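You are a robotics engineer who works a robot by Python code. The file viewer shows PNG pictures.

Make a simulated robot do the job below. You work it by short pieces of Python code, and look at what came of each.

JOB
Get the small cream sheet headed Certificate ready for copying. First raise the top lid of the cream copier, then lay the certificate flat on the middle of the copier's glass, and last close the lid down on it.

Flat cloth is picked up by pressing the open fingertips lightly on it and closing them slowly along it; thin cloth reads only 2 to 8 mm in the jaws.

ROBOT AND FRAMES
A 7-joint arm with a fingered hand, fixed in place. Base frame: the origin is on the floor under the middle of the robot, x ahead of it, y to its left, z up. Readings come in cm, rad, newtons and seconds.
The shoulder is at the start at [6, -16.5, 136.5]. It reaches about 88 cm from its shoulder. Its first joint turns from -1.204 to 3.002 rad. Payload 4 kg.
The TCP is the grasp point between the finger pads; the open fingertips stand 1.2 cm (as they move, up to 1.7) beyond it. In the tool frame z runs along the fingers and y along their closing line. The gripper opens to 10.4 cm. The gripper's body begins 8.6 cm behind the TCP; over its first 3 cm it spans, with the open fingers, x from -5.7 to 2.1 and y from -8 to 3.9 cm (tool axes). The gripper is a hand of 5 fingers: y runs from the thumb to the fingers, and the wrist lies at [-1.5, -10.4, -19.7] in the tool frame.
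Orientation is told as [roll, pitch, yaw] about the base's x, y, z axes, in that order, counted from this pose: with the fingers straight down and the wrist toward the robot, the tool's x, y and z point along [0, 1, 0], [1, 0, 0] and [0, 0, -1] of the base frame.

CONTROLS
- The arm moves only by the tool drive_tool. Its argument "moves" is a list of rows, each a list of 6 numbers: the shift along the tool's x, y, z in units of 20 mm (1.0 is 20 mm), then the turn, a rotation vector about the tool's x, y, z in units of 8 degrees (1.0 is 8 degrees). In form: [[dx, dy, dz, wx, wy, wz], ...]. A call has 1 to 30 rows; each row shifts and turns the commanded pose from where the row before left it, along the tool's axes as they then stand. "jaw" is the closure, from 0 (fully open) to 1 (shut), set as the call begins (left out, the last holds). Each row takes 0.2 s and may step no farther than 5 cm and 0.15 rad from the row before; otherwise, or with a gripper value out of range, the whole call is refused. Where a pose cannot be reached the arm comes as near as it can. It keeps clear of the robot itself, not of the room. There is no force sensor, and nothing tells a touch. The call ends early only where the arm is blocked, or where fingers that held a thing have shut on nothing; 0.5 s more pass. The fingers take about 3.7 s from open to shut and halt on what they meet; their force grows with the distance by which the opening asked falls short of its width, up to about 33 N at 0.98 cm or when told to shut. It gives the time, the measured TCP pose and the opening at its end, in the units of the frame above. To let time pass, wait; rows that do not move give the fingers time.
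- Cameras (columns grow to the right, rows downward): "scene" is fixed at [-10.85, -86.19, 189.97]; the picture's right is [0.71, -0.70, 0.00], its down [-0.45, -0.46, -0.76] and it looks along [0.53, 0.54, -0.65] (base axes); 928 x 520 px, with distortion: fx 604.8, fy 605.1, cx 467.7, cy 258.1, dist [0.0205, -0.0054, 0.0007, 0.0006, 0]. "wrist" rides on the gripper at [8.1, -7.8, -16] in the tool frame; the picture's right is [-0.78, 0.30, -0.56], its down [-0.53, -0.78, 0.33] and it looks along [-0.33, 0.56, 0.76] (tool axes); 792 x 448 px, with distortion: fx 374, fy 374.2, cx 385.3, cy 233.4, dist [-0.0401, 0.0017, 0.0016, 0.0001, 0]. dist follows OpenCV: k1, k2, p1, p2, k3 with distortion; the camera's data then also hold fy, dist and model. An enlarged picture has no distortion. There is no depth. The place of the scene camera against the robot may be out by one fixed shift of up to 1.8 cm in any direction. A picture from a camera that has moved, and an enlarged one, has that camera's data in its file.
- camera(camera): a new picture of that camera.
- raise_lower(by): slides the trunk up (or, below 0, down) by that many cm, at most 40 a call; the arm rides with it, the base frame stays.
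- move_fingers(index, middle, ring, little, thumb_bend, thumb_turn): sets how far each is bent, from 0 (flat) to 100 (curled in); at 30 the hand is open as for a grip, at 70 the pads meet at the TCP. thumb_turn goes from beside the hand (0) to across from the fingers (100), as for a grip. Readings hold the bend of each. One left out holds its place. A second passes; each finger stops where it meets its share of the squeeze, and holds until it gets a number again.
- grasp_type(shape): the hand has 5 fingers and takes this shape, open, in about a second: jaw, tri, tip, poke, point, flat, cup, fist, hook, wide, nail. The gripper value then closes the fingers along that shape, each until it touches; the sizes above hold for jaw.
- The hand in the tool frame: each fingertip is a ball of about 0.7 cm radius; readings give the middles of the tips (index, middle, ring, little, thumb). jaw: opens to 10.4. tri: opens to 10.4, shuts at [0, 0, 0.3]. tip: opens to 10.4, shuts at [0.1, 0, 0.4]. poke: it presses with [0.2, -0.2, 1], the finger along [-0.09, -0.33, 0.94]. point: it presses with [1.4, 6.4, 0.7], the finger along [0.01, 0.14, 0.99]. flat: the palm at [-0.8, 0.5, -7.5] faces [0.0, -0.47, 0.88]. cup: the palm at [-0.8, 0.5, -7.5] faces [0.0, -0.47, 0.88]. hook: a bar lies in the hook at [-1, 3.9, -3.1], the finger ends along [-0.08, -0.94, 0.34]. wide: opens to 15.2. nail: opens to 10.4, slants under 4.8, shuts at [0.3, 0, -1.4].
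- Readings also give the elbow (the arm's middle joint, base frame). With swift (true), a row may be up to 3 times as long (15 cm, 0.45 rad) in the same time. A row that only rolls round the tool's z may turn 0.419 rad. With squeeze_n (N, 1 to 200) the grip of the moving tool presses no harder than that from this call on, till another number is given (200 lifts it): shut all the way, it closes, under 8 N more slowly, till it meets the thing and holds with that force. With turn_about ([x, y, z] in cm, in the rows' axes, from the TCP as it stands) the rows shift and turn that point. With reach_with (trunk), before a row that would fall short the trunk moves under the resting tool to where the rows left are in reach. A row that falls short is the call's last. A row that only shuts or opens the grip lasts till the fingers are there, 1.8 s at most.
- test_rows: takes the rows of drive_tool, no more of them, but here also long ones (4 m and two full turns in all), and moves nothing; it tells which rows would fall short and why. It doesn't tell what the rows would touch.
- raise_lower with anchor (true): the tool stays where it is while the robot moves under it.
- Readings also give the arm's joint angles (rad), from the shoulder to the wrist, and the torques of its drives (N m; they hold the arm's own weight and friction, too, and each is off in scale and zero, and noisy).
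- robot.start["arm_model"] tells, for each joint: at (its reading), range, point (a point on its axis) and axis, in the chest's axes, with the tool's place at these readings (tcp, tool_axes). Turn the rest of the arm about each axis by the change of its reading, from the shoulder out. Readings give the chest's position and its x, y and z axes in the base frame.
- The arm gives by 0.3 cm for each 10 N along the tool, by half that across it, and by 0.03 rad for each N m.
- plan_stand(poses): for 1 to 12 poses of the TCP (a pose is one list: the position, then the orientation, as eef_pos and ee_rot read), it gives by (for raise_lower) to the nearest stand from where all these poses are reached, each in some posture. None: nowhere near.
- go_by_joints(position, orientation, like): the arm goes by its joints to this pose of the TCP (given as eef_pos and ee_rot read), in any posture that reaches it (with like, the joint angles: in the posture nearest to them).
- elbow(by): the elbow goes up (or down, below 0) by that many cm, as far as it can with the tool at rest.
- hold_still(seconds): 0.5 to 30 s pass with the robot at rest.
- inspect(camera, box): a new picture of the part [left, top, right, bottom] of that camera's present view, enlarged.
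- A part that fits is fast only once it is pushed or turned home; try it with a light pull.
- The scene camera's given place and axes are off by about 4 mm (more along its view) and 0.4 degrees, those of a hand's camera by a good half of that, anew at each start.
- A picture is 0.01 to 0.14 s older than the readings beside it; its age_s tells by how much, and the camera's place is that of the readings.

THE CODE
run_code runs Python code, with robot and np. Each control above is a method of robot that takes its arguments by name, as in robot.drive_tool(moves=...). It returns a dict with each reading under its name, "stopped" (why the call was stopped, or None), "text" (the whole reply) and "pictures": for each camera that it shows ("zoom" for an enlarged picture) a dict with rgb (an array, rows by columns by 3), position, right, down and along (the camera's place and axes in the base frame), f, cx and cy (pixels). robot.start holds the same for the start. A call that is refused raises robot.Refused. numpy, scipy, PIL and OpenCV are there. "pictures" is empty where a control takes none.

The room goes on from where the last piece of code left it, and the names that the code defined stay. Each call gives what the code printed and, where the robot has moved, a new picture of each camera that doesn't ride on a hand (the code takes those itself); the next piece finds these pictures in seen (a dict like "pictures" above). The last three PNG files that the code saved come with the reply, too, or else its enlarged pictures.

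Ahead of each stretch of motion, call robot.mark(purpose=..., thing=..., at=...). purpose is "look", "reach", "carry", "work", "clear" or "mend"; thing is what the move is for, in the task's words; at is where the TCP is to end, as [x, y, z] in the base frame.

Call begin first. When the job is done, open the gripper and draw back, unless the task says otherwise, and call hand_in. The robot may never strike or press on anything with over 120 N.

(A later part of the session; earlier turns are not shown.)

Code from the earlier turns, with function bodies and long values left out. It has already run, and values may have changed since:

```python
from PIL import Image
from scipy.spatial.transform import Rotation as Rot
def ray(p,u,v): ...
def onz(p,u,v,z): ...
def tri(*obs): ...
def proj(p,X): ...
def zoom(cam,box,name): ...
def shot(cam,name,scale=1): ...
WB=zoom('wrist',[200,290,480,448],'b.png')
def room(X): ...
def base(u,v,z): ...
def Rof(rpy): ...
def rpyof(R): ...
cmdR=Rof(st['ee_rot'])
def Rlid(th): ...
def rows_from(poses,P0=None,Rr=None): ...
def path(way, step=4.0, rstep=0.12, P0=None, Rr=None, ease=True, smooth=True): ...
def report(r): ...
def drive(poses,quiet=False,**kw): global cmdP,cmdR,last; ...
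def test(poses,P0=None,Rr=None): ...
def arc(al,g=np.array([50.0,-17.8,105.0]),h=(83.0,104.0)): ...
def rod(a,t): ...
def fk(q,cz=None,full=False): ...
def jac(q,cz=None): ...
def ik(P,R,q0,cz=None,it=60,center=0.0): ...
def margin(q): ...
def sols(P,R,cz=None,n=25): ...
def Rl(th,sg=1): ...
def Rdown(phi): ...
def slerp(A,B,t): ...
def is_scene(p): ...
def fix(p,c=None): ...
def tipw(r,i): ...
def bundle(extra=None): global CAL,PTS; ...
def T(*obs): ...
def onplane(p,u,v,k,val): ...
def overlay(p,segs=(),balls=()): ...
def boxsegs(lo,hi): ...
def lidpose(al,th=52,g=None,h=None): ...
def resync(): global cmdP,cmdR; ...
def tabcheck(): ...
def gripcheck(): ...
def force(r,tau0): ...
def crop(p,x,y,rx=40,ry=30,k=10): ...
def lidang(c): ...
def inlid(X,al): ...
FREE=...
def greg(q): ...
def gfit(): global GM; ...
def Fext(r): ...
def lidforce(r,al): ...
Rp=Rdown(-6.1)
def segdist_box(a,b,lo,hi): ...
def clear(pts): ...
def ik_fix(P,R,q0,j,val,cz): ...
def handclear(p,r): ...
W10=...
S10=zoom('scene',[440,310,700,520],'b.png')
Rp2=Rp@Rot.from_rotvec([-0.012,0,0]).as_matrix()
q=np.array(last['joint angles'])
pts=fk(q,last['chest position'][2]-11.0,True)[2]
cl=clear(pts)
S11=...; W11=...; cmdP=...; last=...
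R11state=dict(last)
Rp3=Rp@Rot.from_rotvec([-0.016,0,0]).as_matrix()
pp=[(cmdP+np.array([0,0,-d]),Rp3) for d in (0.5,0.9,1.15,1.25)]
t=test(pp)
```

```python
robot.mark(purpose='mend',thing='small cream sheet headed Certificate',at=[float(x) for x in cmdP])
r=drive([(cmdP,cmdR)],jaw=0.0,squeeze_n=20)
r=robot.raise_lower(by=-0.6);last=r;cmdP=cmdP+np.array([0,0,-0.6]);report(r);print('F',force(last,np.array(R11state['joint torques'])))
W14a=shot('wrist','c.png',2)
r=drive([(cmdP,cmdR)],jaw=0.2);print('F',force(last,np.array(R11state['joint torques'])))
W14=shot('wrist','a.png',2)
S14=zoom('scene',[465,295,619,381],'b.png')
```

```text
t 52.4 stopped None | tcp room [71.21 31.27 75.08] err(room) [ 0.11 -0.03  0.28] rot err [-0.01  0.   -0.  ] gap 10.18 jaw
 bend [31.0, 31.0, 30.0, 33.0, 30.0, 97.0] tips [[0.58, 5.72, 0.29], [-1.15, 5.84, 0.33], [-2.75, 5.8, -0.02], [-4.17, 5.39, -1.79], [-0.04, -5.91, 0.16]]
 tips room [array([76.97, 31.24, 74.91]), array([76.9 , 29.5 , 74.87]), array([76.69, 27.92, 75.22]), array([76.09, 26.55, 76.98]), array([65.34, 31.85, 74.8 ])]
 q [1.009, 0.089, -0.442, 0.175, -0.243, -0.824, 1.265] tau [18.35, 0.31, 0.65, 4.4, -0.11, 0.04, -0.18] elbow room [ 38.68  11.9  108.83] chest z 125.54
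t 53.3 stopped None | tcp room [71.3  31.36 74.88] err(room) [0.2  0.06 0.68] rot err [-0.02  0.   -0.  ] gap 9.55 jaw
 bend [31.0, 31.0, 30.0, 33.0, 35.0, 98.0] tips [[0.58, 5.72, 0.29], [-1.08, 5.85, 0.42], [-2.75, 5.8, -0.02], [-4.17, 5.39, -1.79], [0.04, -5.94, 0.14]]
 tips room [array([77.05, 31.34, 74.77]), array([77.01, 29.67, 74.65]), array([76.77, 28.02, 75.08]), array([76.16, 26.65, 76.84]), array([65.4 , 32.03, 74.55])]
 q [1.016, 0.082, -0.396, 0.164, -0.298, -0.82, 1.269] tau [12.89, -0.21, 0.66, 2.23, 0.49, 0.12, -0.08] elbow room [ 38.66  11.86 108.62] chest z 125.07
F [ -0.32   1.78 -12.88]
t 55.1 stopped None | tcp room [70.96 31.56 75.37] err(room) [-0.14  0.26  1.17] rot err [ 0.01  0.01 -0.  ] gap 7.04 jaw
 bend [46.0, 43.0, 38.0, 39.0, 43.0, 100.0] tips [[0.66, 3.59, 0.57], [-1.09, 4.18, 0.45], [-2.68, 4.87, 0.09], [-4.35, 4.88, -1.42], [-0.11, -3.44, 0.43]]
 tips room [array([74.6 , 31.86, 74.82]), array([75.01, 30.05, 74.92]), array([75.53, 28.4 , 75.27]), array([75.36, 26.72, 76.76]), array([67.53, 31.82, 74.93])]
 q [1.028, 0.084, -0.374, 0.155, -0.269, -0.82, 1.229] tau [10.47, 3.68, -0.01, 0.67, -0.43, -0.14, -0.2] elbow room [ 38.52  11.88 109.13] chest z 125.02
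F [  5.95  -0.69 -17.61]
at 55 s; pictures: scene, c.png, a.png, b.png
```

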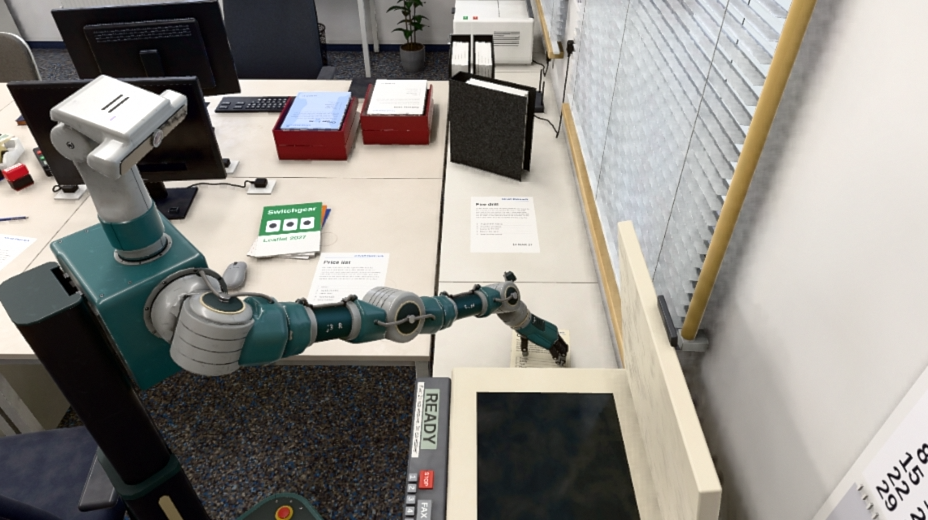

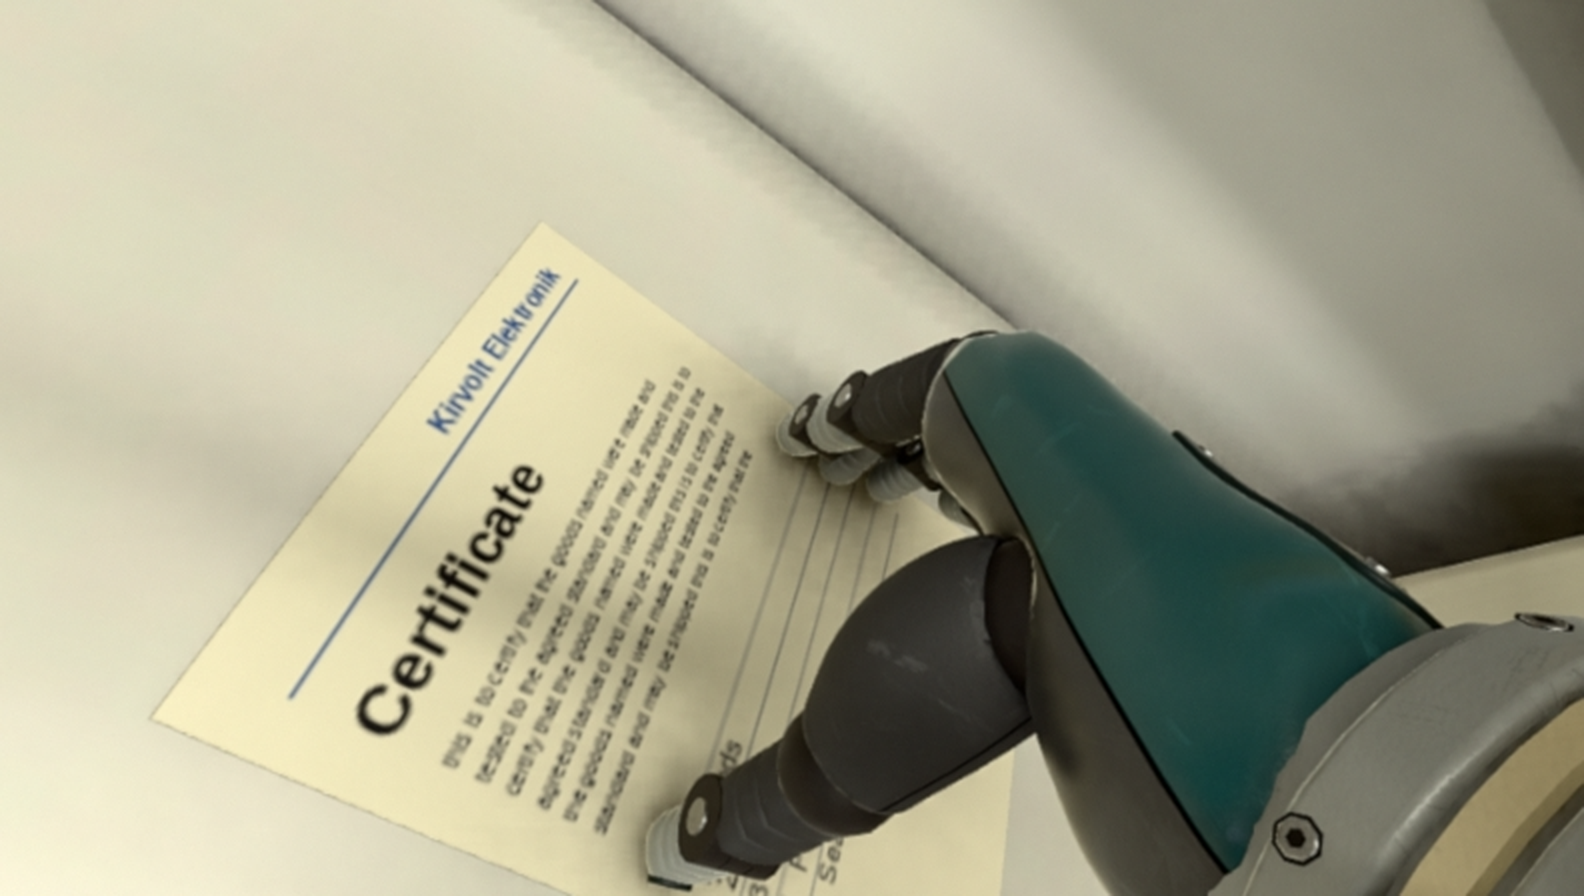

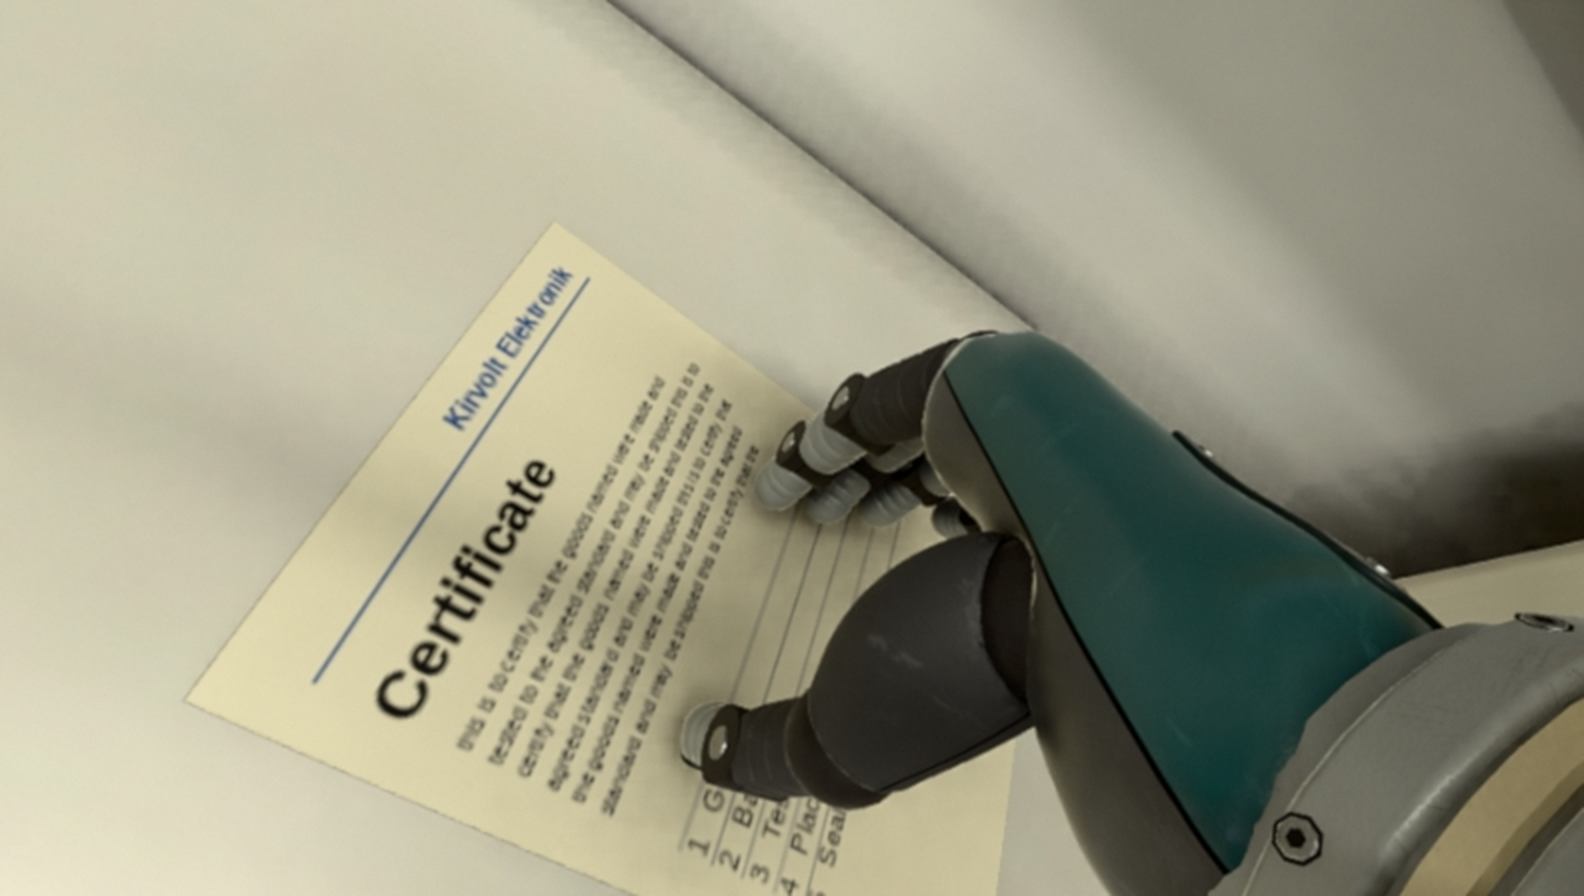

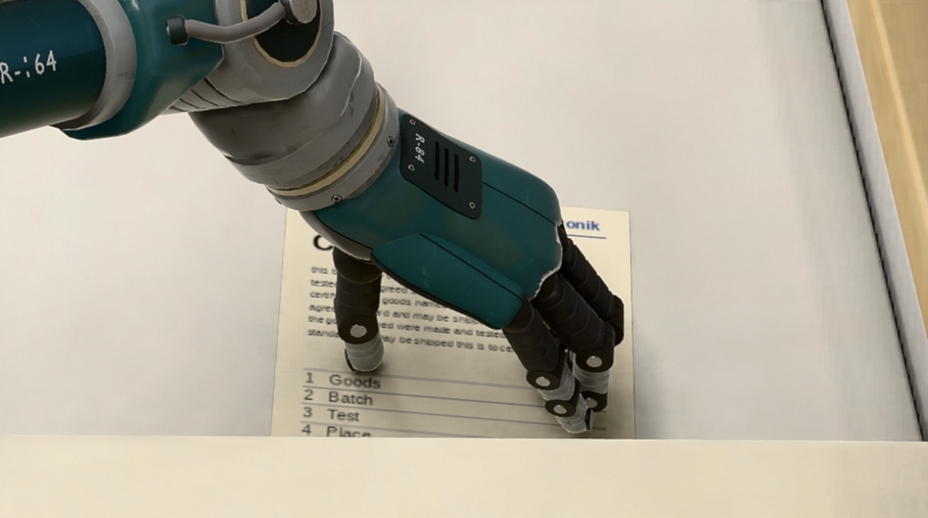

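```python
ZT=74.1
print('front edge',onplane(S10,125,160,2,ZT),onplane(S10,131,70,2,ZT),onplane(S11,311,405,2,ZT),onplane(WB,122,446,2,ZT),onplane(WB,12,0,2,ZT))
print('desk corner',onplane(S10,116,101,2,72.2))
C0=zoom('wrist',[60,310,192,384],'c.png')
robot.mark(purpose='work',thing="slide the certificate to the sideboard's front edge",at=[float(x) for x in base(46.5,20,75.2)])
P0=room(cmdP)
pp=[(base(P0[0]-d,P0[1],P0[2]+0.55),Rp3) for d in (0,0.5,1.5,2.8,4.0,4.6)]
r=drive(pp);print('F',Fext(last))
pts=fk(np.array(last['joint angles']),last['chest position'][2],True)[2];print('clear',clear(pts))
W15=shot('wrist','a.png',2)
S15=zoom('scene',[340,250,620,410],'b.png')
```

```text
front edge [44.61 25.95 74.1 ] [44.72 37.76 74.1 ] [44.58 25.78 74.1 ] [ 43.57 -13.02  74.1 ] [44.86 25.36 74.1 ]
desk corner [43.21 35.18 72.2 ]
t 56.9 stopped None | tcp room [66.66 31.12 75.14] err(room) [ 0.16 -0.18  0.39] rot err [-0.  0. -0.] gap 8.29 jaw
 bend [38.0, 38.0, 38.0, 38.0, 38.0, 99.0] tips [[0.57, 4.85, 0.4], [-1.1, 4.87, 0.41], [-2.68, 4.87, 0.09], [-4.28, 4.99, -1.45], [-0.05, -4.96, 0.28]]
 tips room [array([71.55, 31.18, 74.83]), array([71.39, 29.52, 74.81]), array([71.22, 27.94, 75.13]), array([71.14, 26.34, 76.66]), array([61.73, 31.6 , 74.77])]
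 q [0.731, 0.169, -0.429, 0.771, -0.223, -1.141, 1.236] tau [15.62, 0.81, 1.51, 5.3, -0.24, 0.01, -0.1] elbow room [ 36.15   5.25 101.38] chest z 124.9
F [-0.66  0.35 -3.87]
clear 7.9
at 57 s; pictures: scene, c.png, a.png, b.png
```

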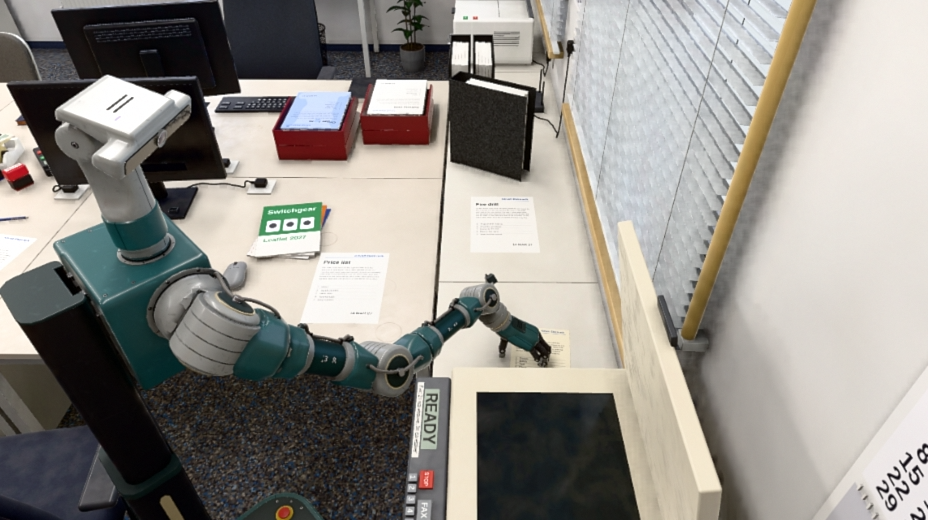

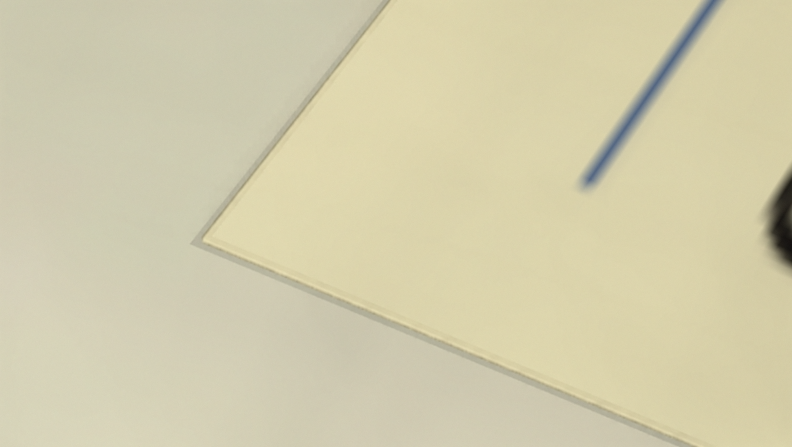

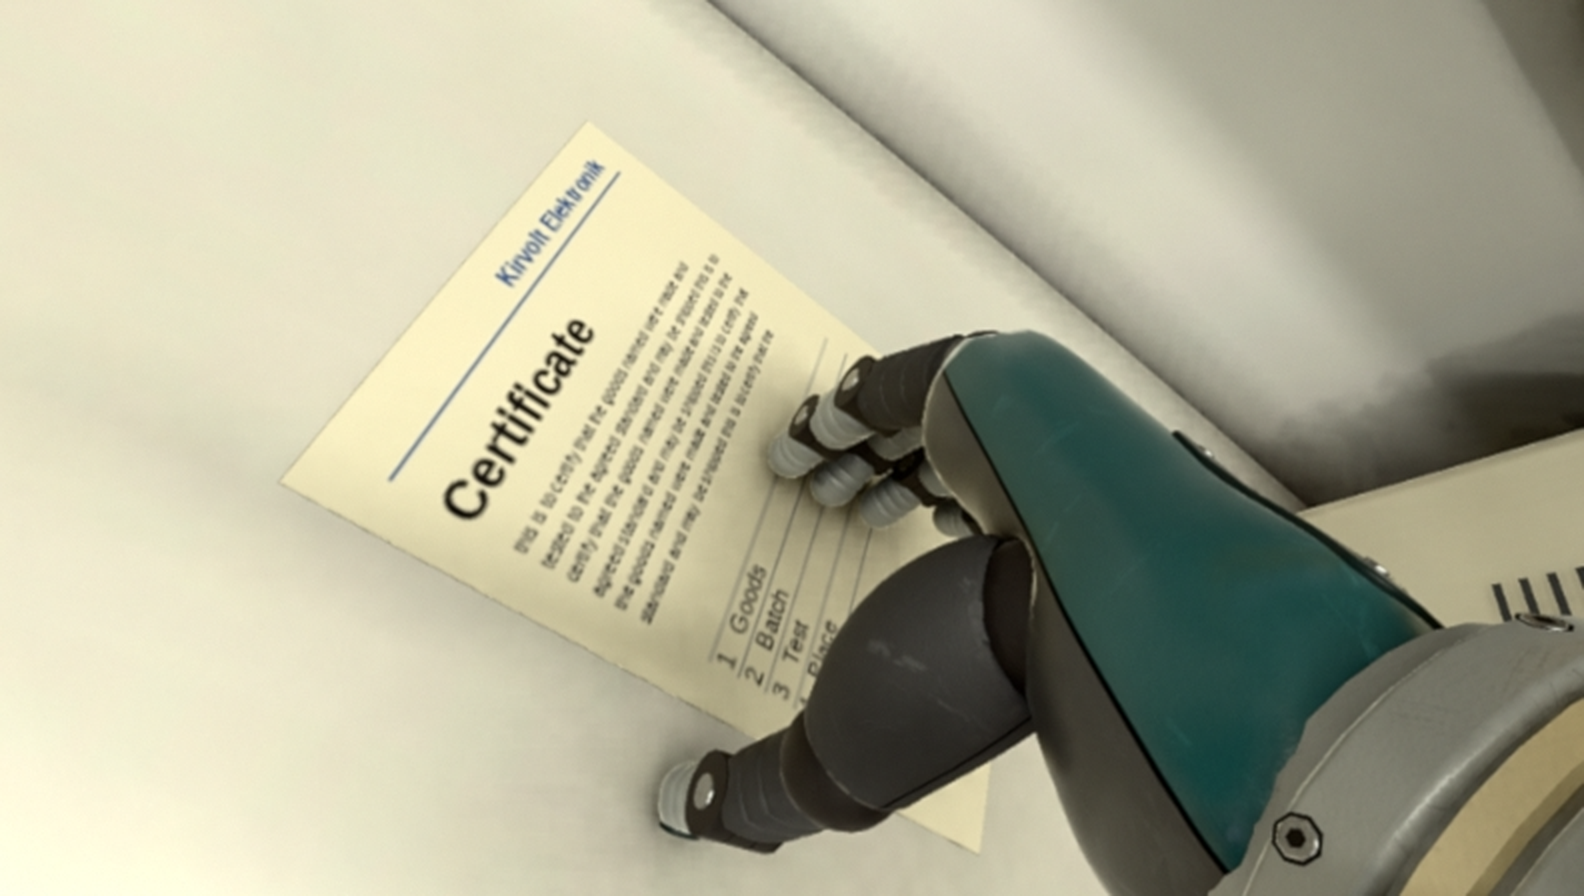

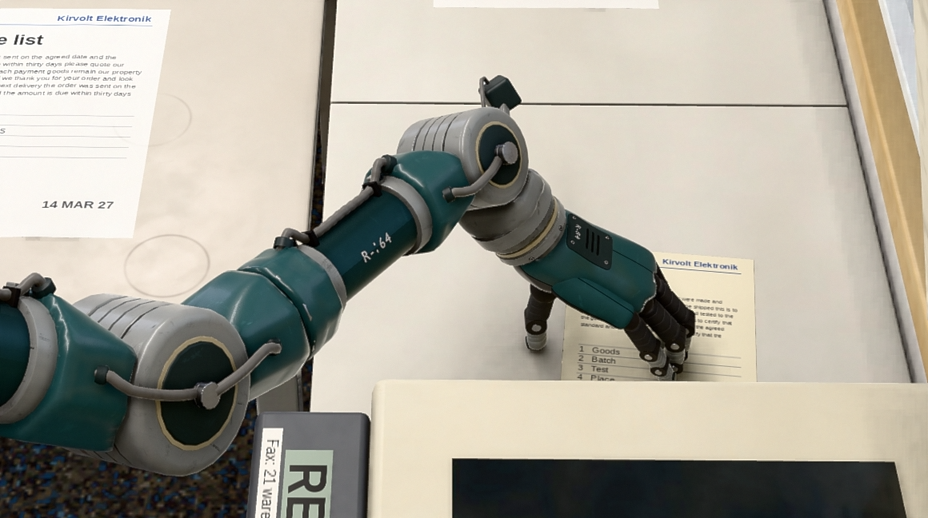

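```python
ims=[zoom('wrist',b,'t.png')['rgb'] for b in ([130,230,262,304],[240,290,372,364],[380,370,512,444],[360,190,492,264])]
Image.fromarray(np.vstack([np.hstack(ims[:2]),np.hstack(ims[2:])])).save('a.png')
ims=[zoom('wrist',b,'t.png')['rgb'] for b in ([130,170,262,244],[180,100,312,174],[250,50,382,124],[290,360,422,434])]
Image.fromarray(np.vstack([np.hstack(ims[:2]),np.hstack(ims[2:])])).save('b.png')
print([onplane(W15,u_,v_,2,74.15) for u_,v_ in ((139.5,241),(294,59.5),(490,427))])
```

```text
[array([64.85, 42.11, 74.15]), array([79.63, 40.48, 74.15]), array([62.6 , 21.15, 74.15])]
at 57 s; pictures: a.png, t.png, b.png
```

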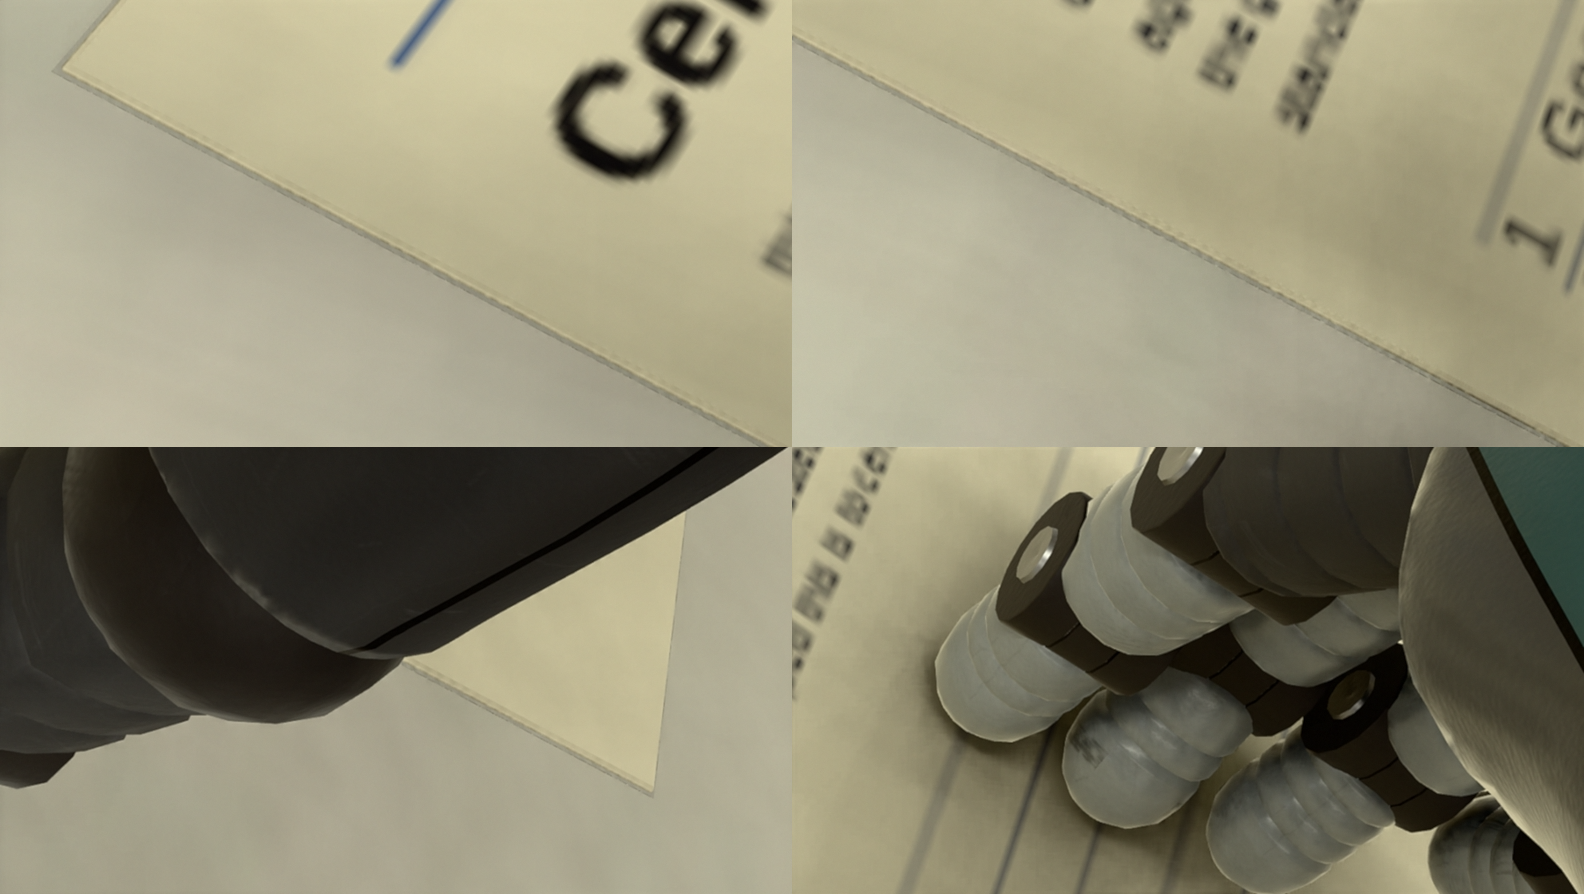

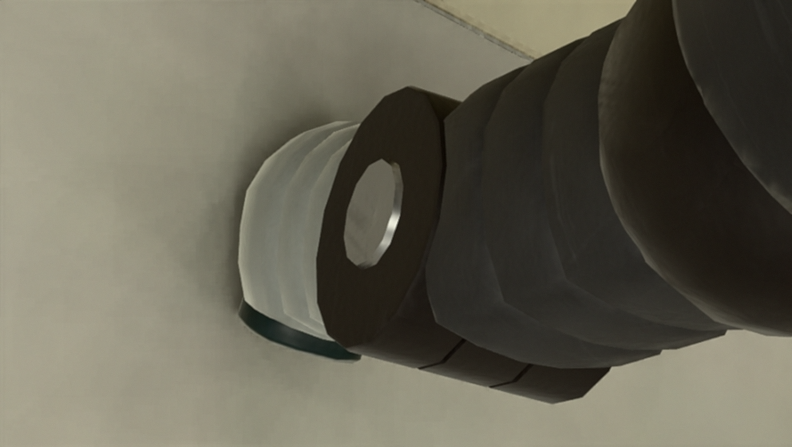

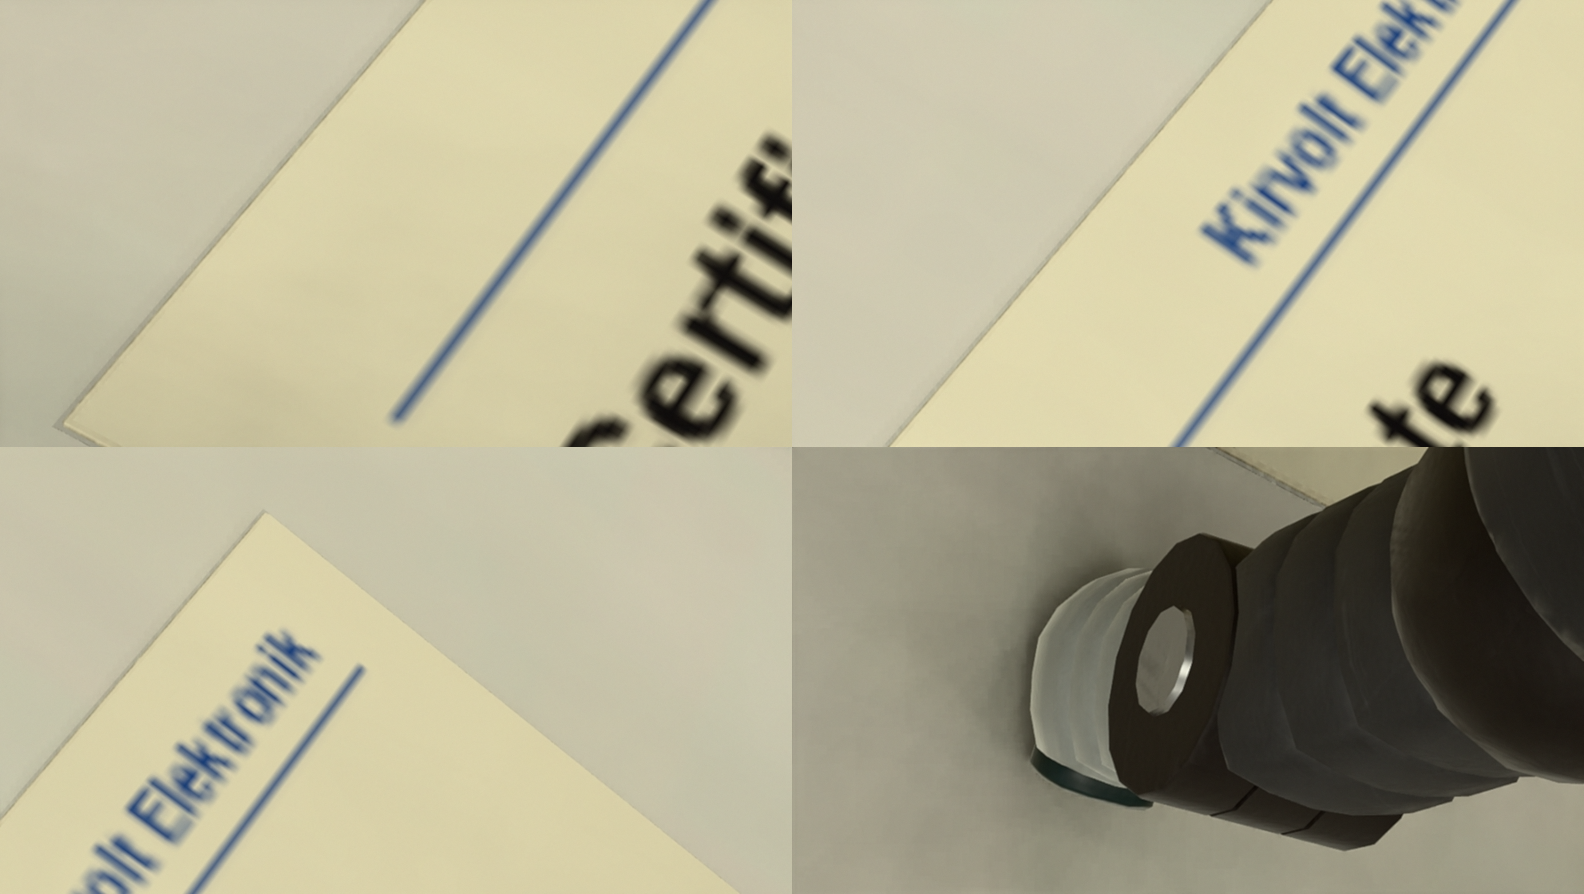

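```python
robot.mark(purpose='mend',thing='small cream sheet headed Certificate',at=[float(x) for x in base(62.3,32.4,73)])
r=drive([(base(66.3,31.3,75.9),Rp3),(base(65.2,31.6,76.4),Rp3),(base(63.6,32.1,76.4),Rp),(base(62.5,32.4,76.3),Rp)])
r=robot.grasp_type(shape='flat');last=r;report(r)
Rfl=dict(last)
pts=fk(np.array(last['joint angles']),last['chest position'][2],True)[2];print('clear',clear(pts))
W16=shot('wrist','a.png',2)
S16=zoom('scene',[445,295,599,381],'b.png')
```

```text
t 58.8 stopped None | tcp room [62.45 32.44 76.33] err(room) [-0.05  0.04  0.03] rot err [-0.  0.  0.] gap 8.35 jaw
 bend [38.0, 38.0, 38.0, 38.0, 38.0, 99.0] tips [[0.57, 4.85, 0.4], [-1.1, 4.87, 0.41], [-2.68, 4.87, 0.09], [-4.28, 4.99, -1.45], [-0.05, -4.96, 0.28]]
 tips room [array([67.33, 32.49, 75.95]), array([67.17, 30.83, 75.93]), array([67.01, 29.26, 76.24]), array([66.95, 27.65, 77.78]), array([57.51, 32.92, 76.03])]
 q [0.66, 0.148, -0.435, 0.953, -0.239, -1.279, 1.244] tau [17.58, 0.92, 1.93, 6.54, -0.79, 0.22, -0.1] elbow room [34.57  4.82 99.57] chest z 124.9
t 59.7 stopped None | tcp room [62.43 32.42 76.34] err(room) [-0.07  0.02  0.04] rot err [-0.  0.  0.] gap 9.6 flat
 bend [2.0, 5.0, 6.0, 5.0, 33.0, 15.0] tips [[1.22, 9.53, -2.3], [-1.14, 10.0, -1.5], [-3.12, 9.08, -1.7], [-5.42, 7.29, -3.25], [4.83, 5.17, -4.53]]
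 tips room [array([72.02, 32.61, 78.67]), array([72.24, 30.22, 77.87]), array([71.12, 28.34, 78.05]), array([69.09, 26.24, 79.59]), array([68.07, 36.66, 80.9 ])]
 q [0.66, 0.148, -0.435, 0.953, -0.239, -1.281, 1.246] tau [17.33, 1.64, 2.05, 6.86, -0.9, 0.29, -0.09] elbow room [34.57  4.82 99.57] chest z 124.9
clear 9.1
at 60 s; pictures: scene, a.png, b.png
```

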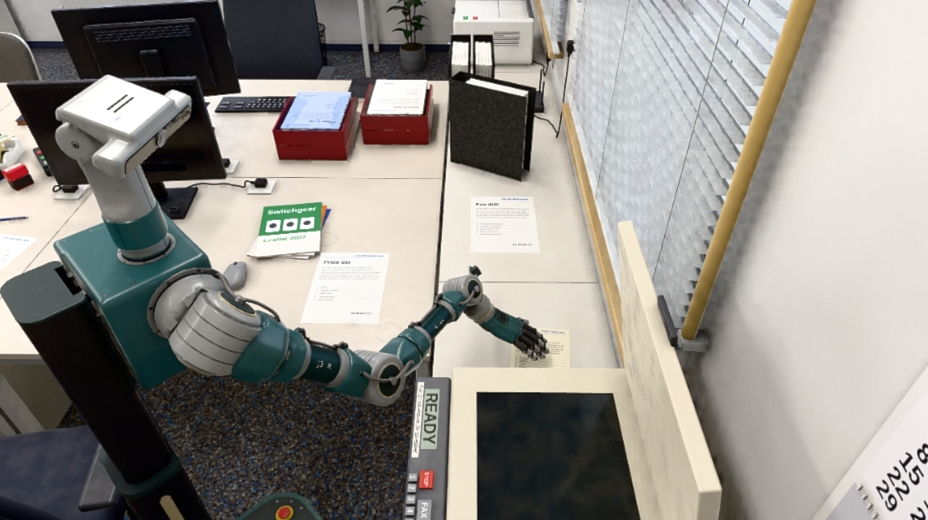

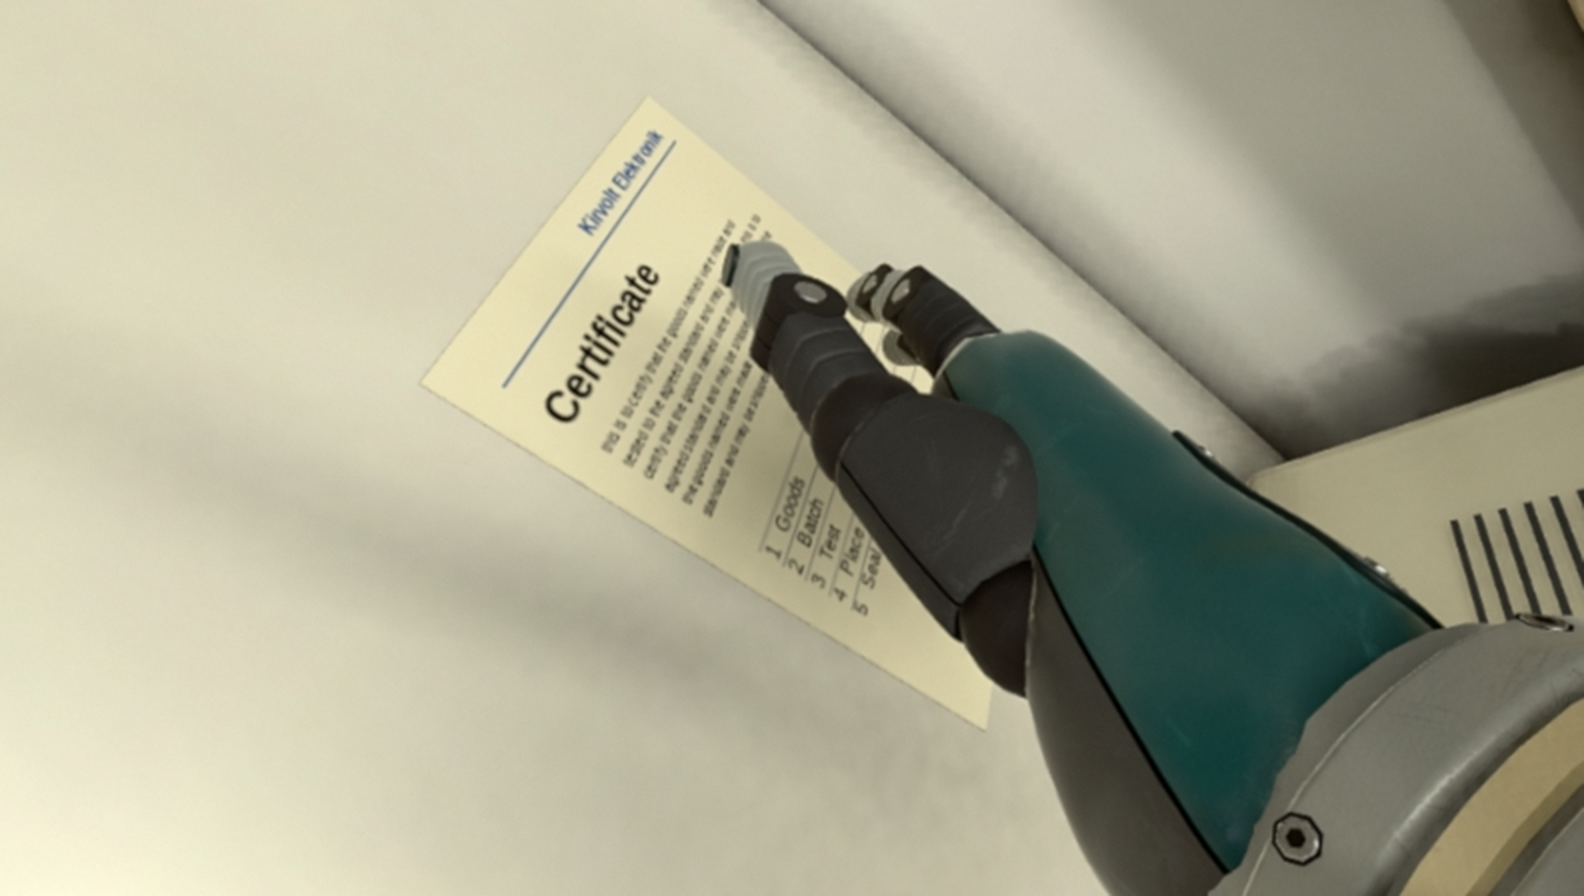

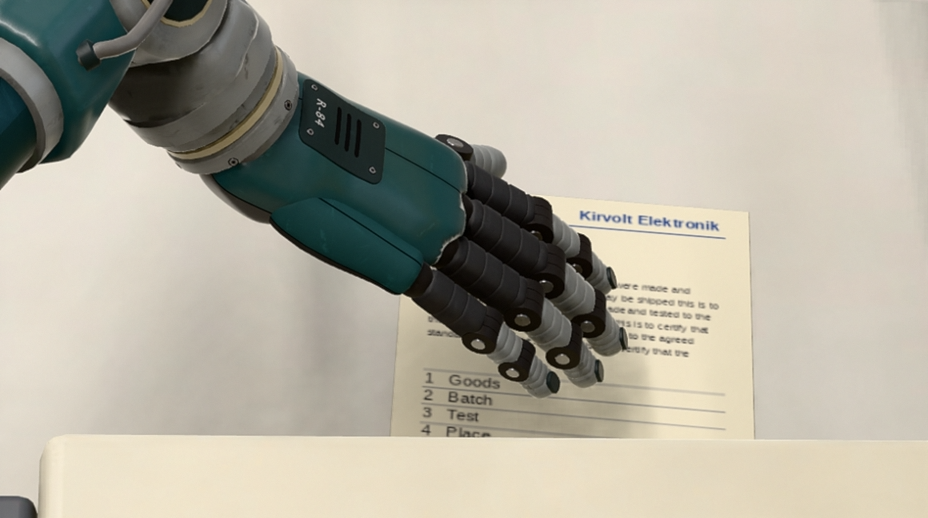

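```python
FREE.append((last['joint angles'],last['joint torques']));gfit()
r=drive(path([(base(63.5,33.6,74.3),Rp),(base(63.5,33.6,72.8),Rp)],step=1.0));print('F',Fext(last))
robot.mark(purpose='work',thing="slide the certificate to the sideboard's front edge",at=[float(x) for x in base(39,24,72.8)])
r=drive(path([(base(59.5,33.6,72.8),Rp)],step=1.0));print('F',Fext(last))
pts=fk(np.array(last['joint angles']),last['chest position'][2],True)[2];print('clear',clear(pts))
W17=shot('wrist','a.png',2)
S17=zoom('scene',[445,295,599,381],'b.png')
```

```text
masses [ 6.19 -0.76  1.18  1.7  -0.16 -0.17] rms 0.8721265412766521
t 61.3 stopped None | tcp room [63.38 33.66 72.95] err(room) [-0.12  0.06  0.15] rot err [-0.  0.  0.] gap 0.02 flat
 bend [0.0, 0.0, 0.0, 0.0, 32.0, 0.0] tips [[1.25, 9.6, -2.43], [-1.08, 10.61, -2.01], [-3.26, 9.82, -2.38], [-5.49, 7.58, -3.56], [3.97, 5.7, -4.76]]
 tips room [array([73.05, 33.88, 75.41]), array([73.81, 31.46, 74.99]), array([72.79, 29.37, 75.35]), array([70.32, 27.39, 76.52]), array([69.45, 37.  , 77.74])]
 q [0.745, 0.089, -0.449, 0.672, -0.272, -1.11, 1.307] tau [18.26, 1.0, 1.12, 6.62, -0.87, 0.2, -0.04] elbow room [ 34.51   7.86 101.1 ] chest z 124.9
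F [ 0.98  0.12 -0.31]
t 62.8 stopped None | tcp room [59.62 33.35 72.97] err(room) [ 0.12 -0.25  0.17] rot err [-0.01  0.    0.  ] gap 0.02 flat
 bend [0.0, 0.0, 0.0, 0.0, 32.0, 0.0] tips [[1.25, 9.6, -2.43], [-1.08, 10.61, -2.01], [-3.26, 9.82, -2.38], [-5.49, 7.58, -3.56], [3.97, 5.7, -4.76]]
 tips room [array([69.29, 33.56, 75.45]), array([70.04, 31.14, 75.03]), array([69.02, 29.06, 75.39]), array([66.55, 27.07, 76.55]), array([65.69, 36.68, 77.77])]
 q [0.628, 0.098, -0.457, 0.892, -0.295, -1.232, 1.321] tau [17.68, 0.08, 1.81, 6.26, -0.8, 0.34, -0.13] elbow room [32.94  5.67 98.45] chest z 124.9
F [ 1.19  0.75 -0.93]
clear 11.1
at 63 s; pictures: scene, a.png, b.png
```

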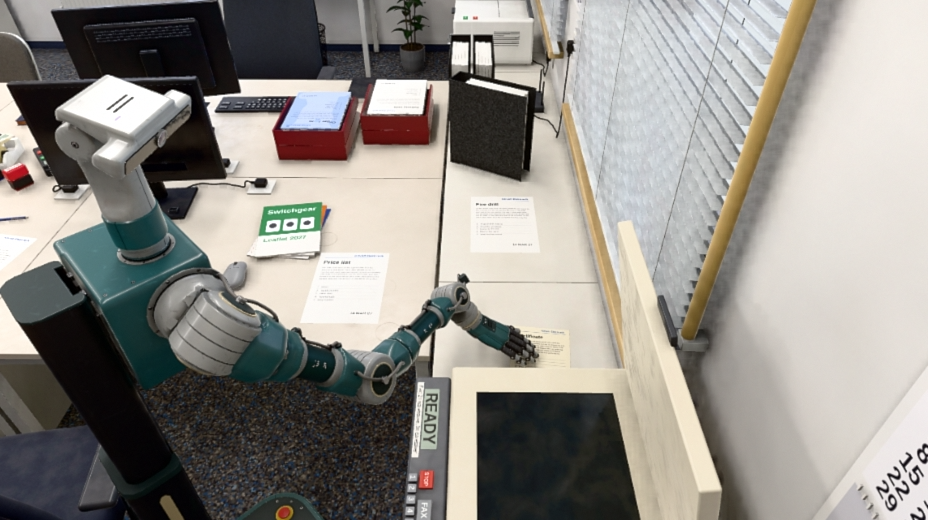

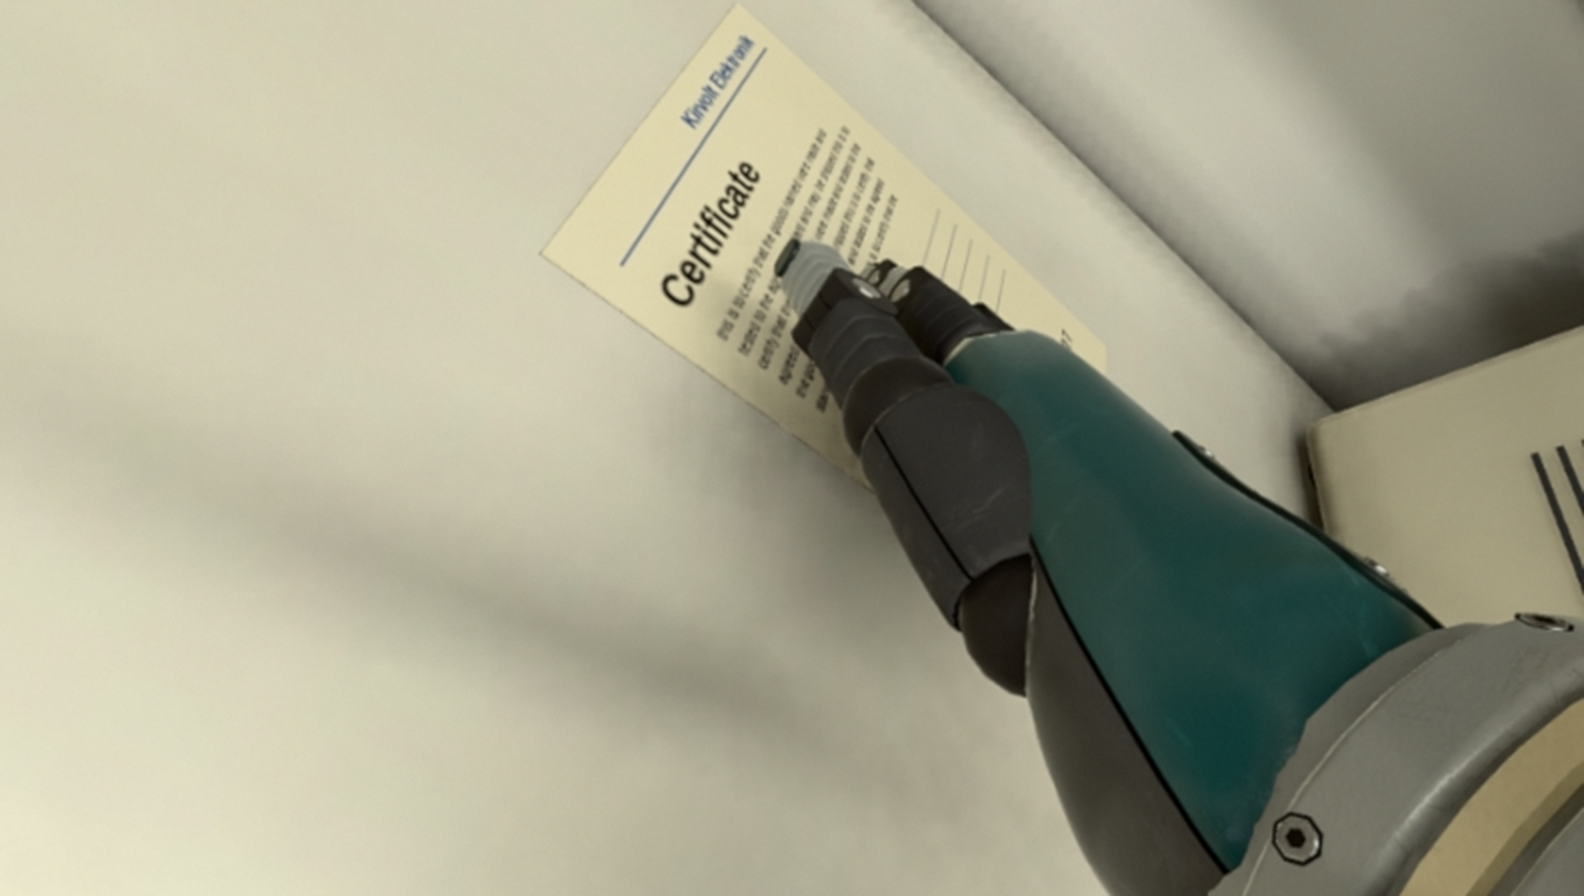

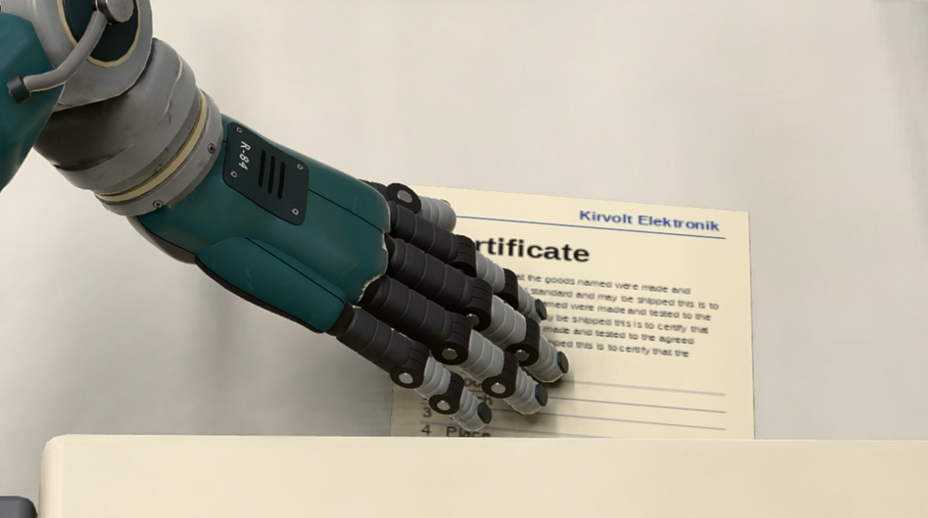

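```python
FREE.append((last['joint angles'],last['joint torques']));gfit()
robot.mark(purpose='mend',thing='small cream sheet headed Certificate',at=[float(x) for x in base(62.7,33.2,72.1)])
r=drive([(base(60.5,33.4,73.0),Rp),(base(62.0,33.2,73.0),Rp),(base(62.7,33.2,72.7),Rp),(base(62.7,33.2,72.3),Rp),(base(62.7,33.2,72.0),Rp)]);F=Fext(last);print('F',F)
if F[2]<-2:
    robot.mark(purpose='work',thing="slide the certificate to the sideboard's front edge",at=[float(x) for x in base(39,24,72.0)])
    r=drive([(base(62.7-d,33.2,72.0),Rp) for d in (0.3,0.9,1.6,2.2,2.5)]);print('F',Fext(last))
W17=shot('wrist','a.png',2)
S17=zoom('scene',[445,295,599,381],'b.png')
```

```text
masses [ 6.37 -0.88  1.22  1.7  -0.15 -0.16] rms 0.8975515264288754
t 64.2 stopped None | tcp room [62.94 33.09 72.23] err(room) [ 0.24 -0.11  0.23] rot err [-0.01  0.    0.  ] gap 0.02 flat
 bend [0.0, 0.0, 0.0, 0.0, 32.0, 0.0] tips [[1.25, 9.6, -2.43], [-0.99, 10.79, -2.14], [-3.26, 9.82, -2.38], [-5.49, 7.58, -3.56], [3.97, 5.7, -4.76]]
 tips room [array([72.59, 33.31, 74.77]), array([73.53, 30.95, 74.49]), array([72.32, 28.8 , 74.71]), array([69.85, 26.82, 75.87]), array([68.97, 36.43, 77.06])]
 q [0.709, 0.096, -0.445, 0.721, -0.29, -1.122, 1.316] tau [16.31, 0.33, 1.18, 5.3, -0.53, 0.17, -0.08] elbow room [ 34.06   7.13 100.26] chest z 124.92
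F [ 0.9   0.62 -3.86]
t 65.8 stopped None | tcp room [60.4  33.07 72.3 ] err(room) [ 0.2  -0.13  0.3 ] rot err [-0.02  0.   -0.  ] gap 0.02 flat
 bend [0.0, 0.0, 0.0, 0.0, 32.0, 0.0] tips [[1.25, 9.6, -2.43], [-1.11, 10.66, -2.12], [-3.26, 9.82, -2.38], [-5.49, 7.58, -3.56], [3.97, 5.7, -4.76]]
 tips room [array([70.04, 33.3 , 74.89]), array([70.85, 30.84, 74.59]), array([69.78, 28.79, 74.83]), array([67.3 , 26.81, 75.97]), array([66.41, 36.41, 77.16])]
 q [0.641, 0.094, -0.454, 0.843, -0.311, -1.19, 1.332] tau [14.44, -0.99, 1.22, 4.94, 0.18, -0.08, -0.08] elbow room [32.65  5.99 98.78] chest z 124.92
F [-2.02  0.64 -4.78]
at 66 s; pictures: scene, a.png, b.png
```

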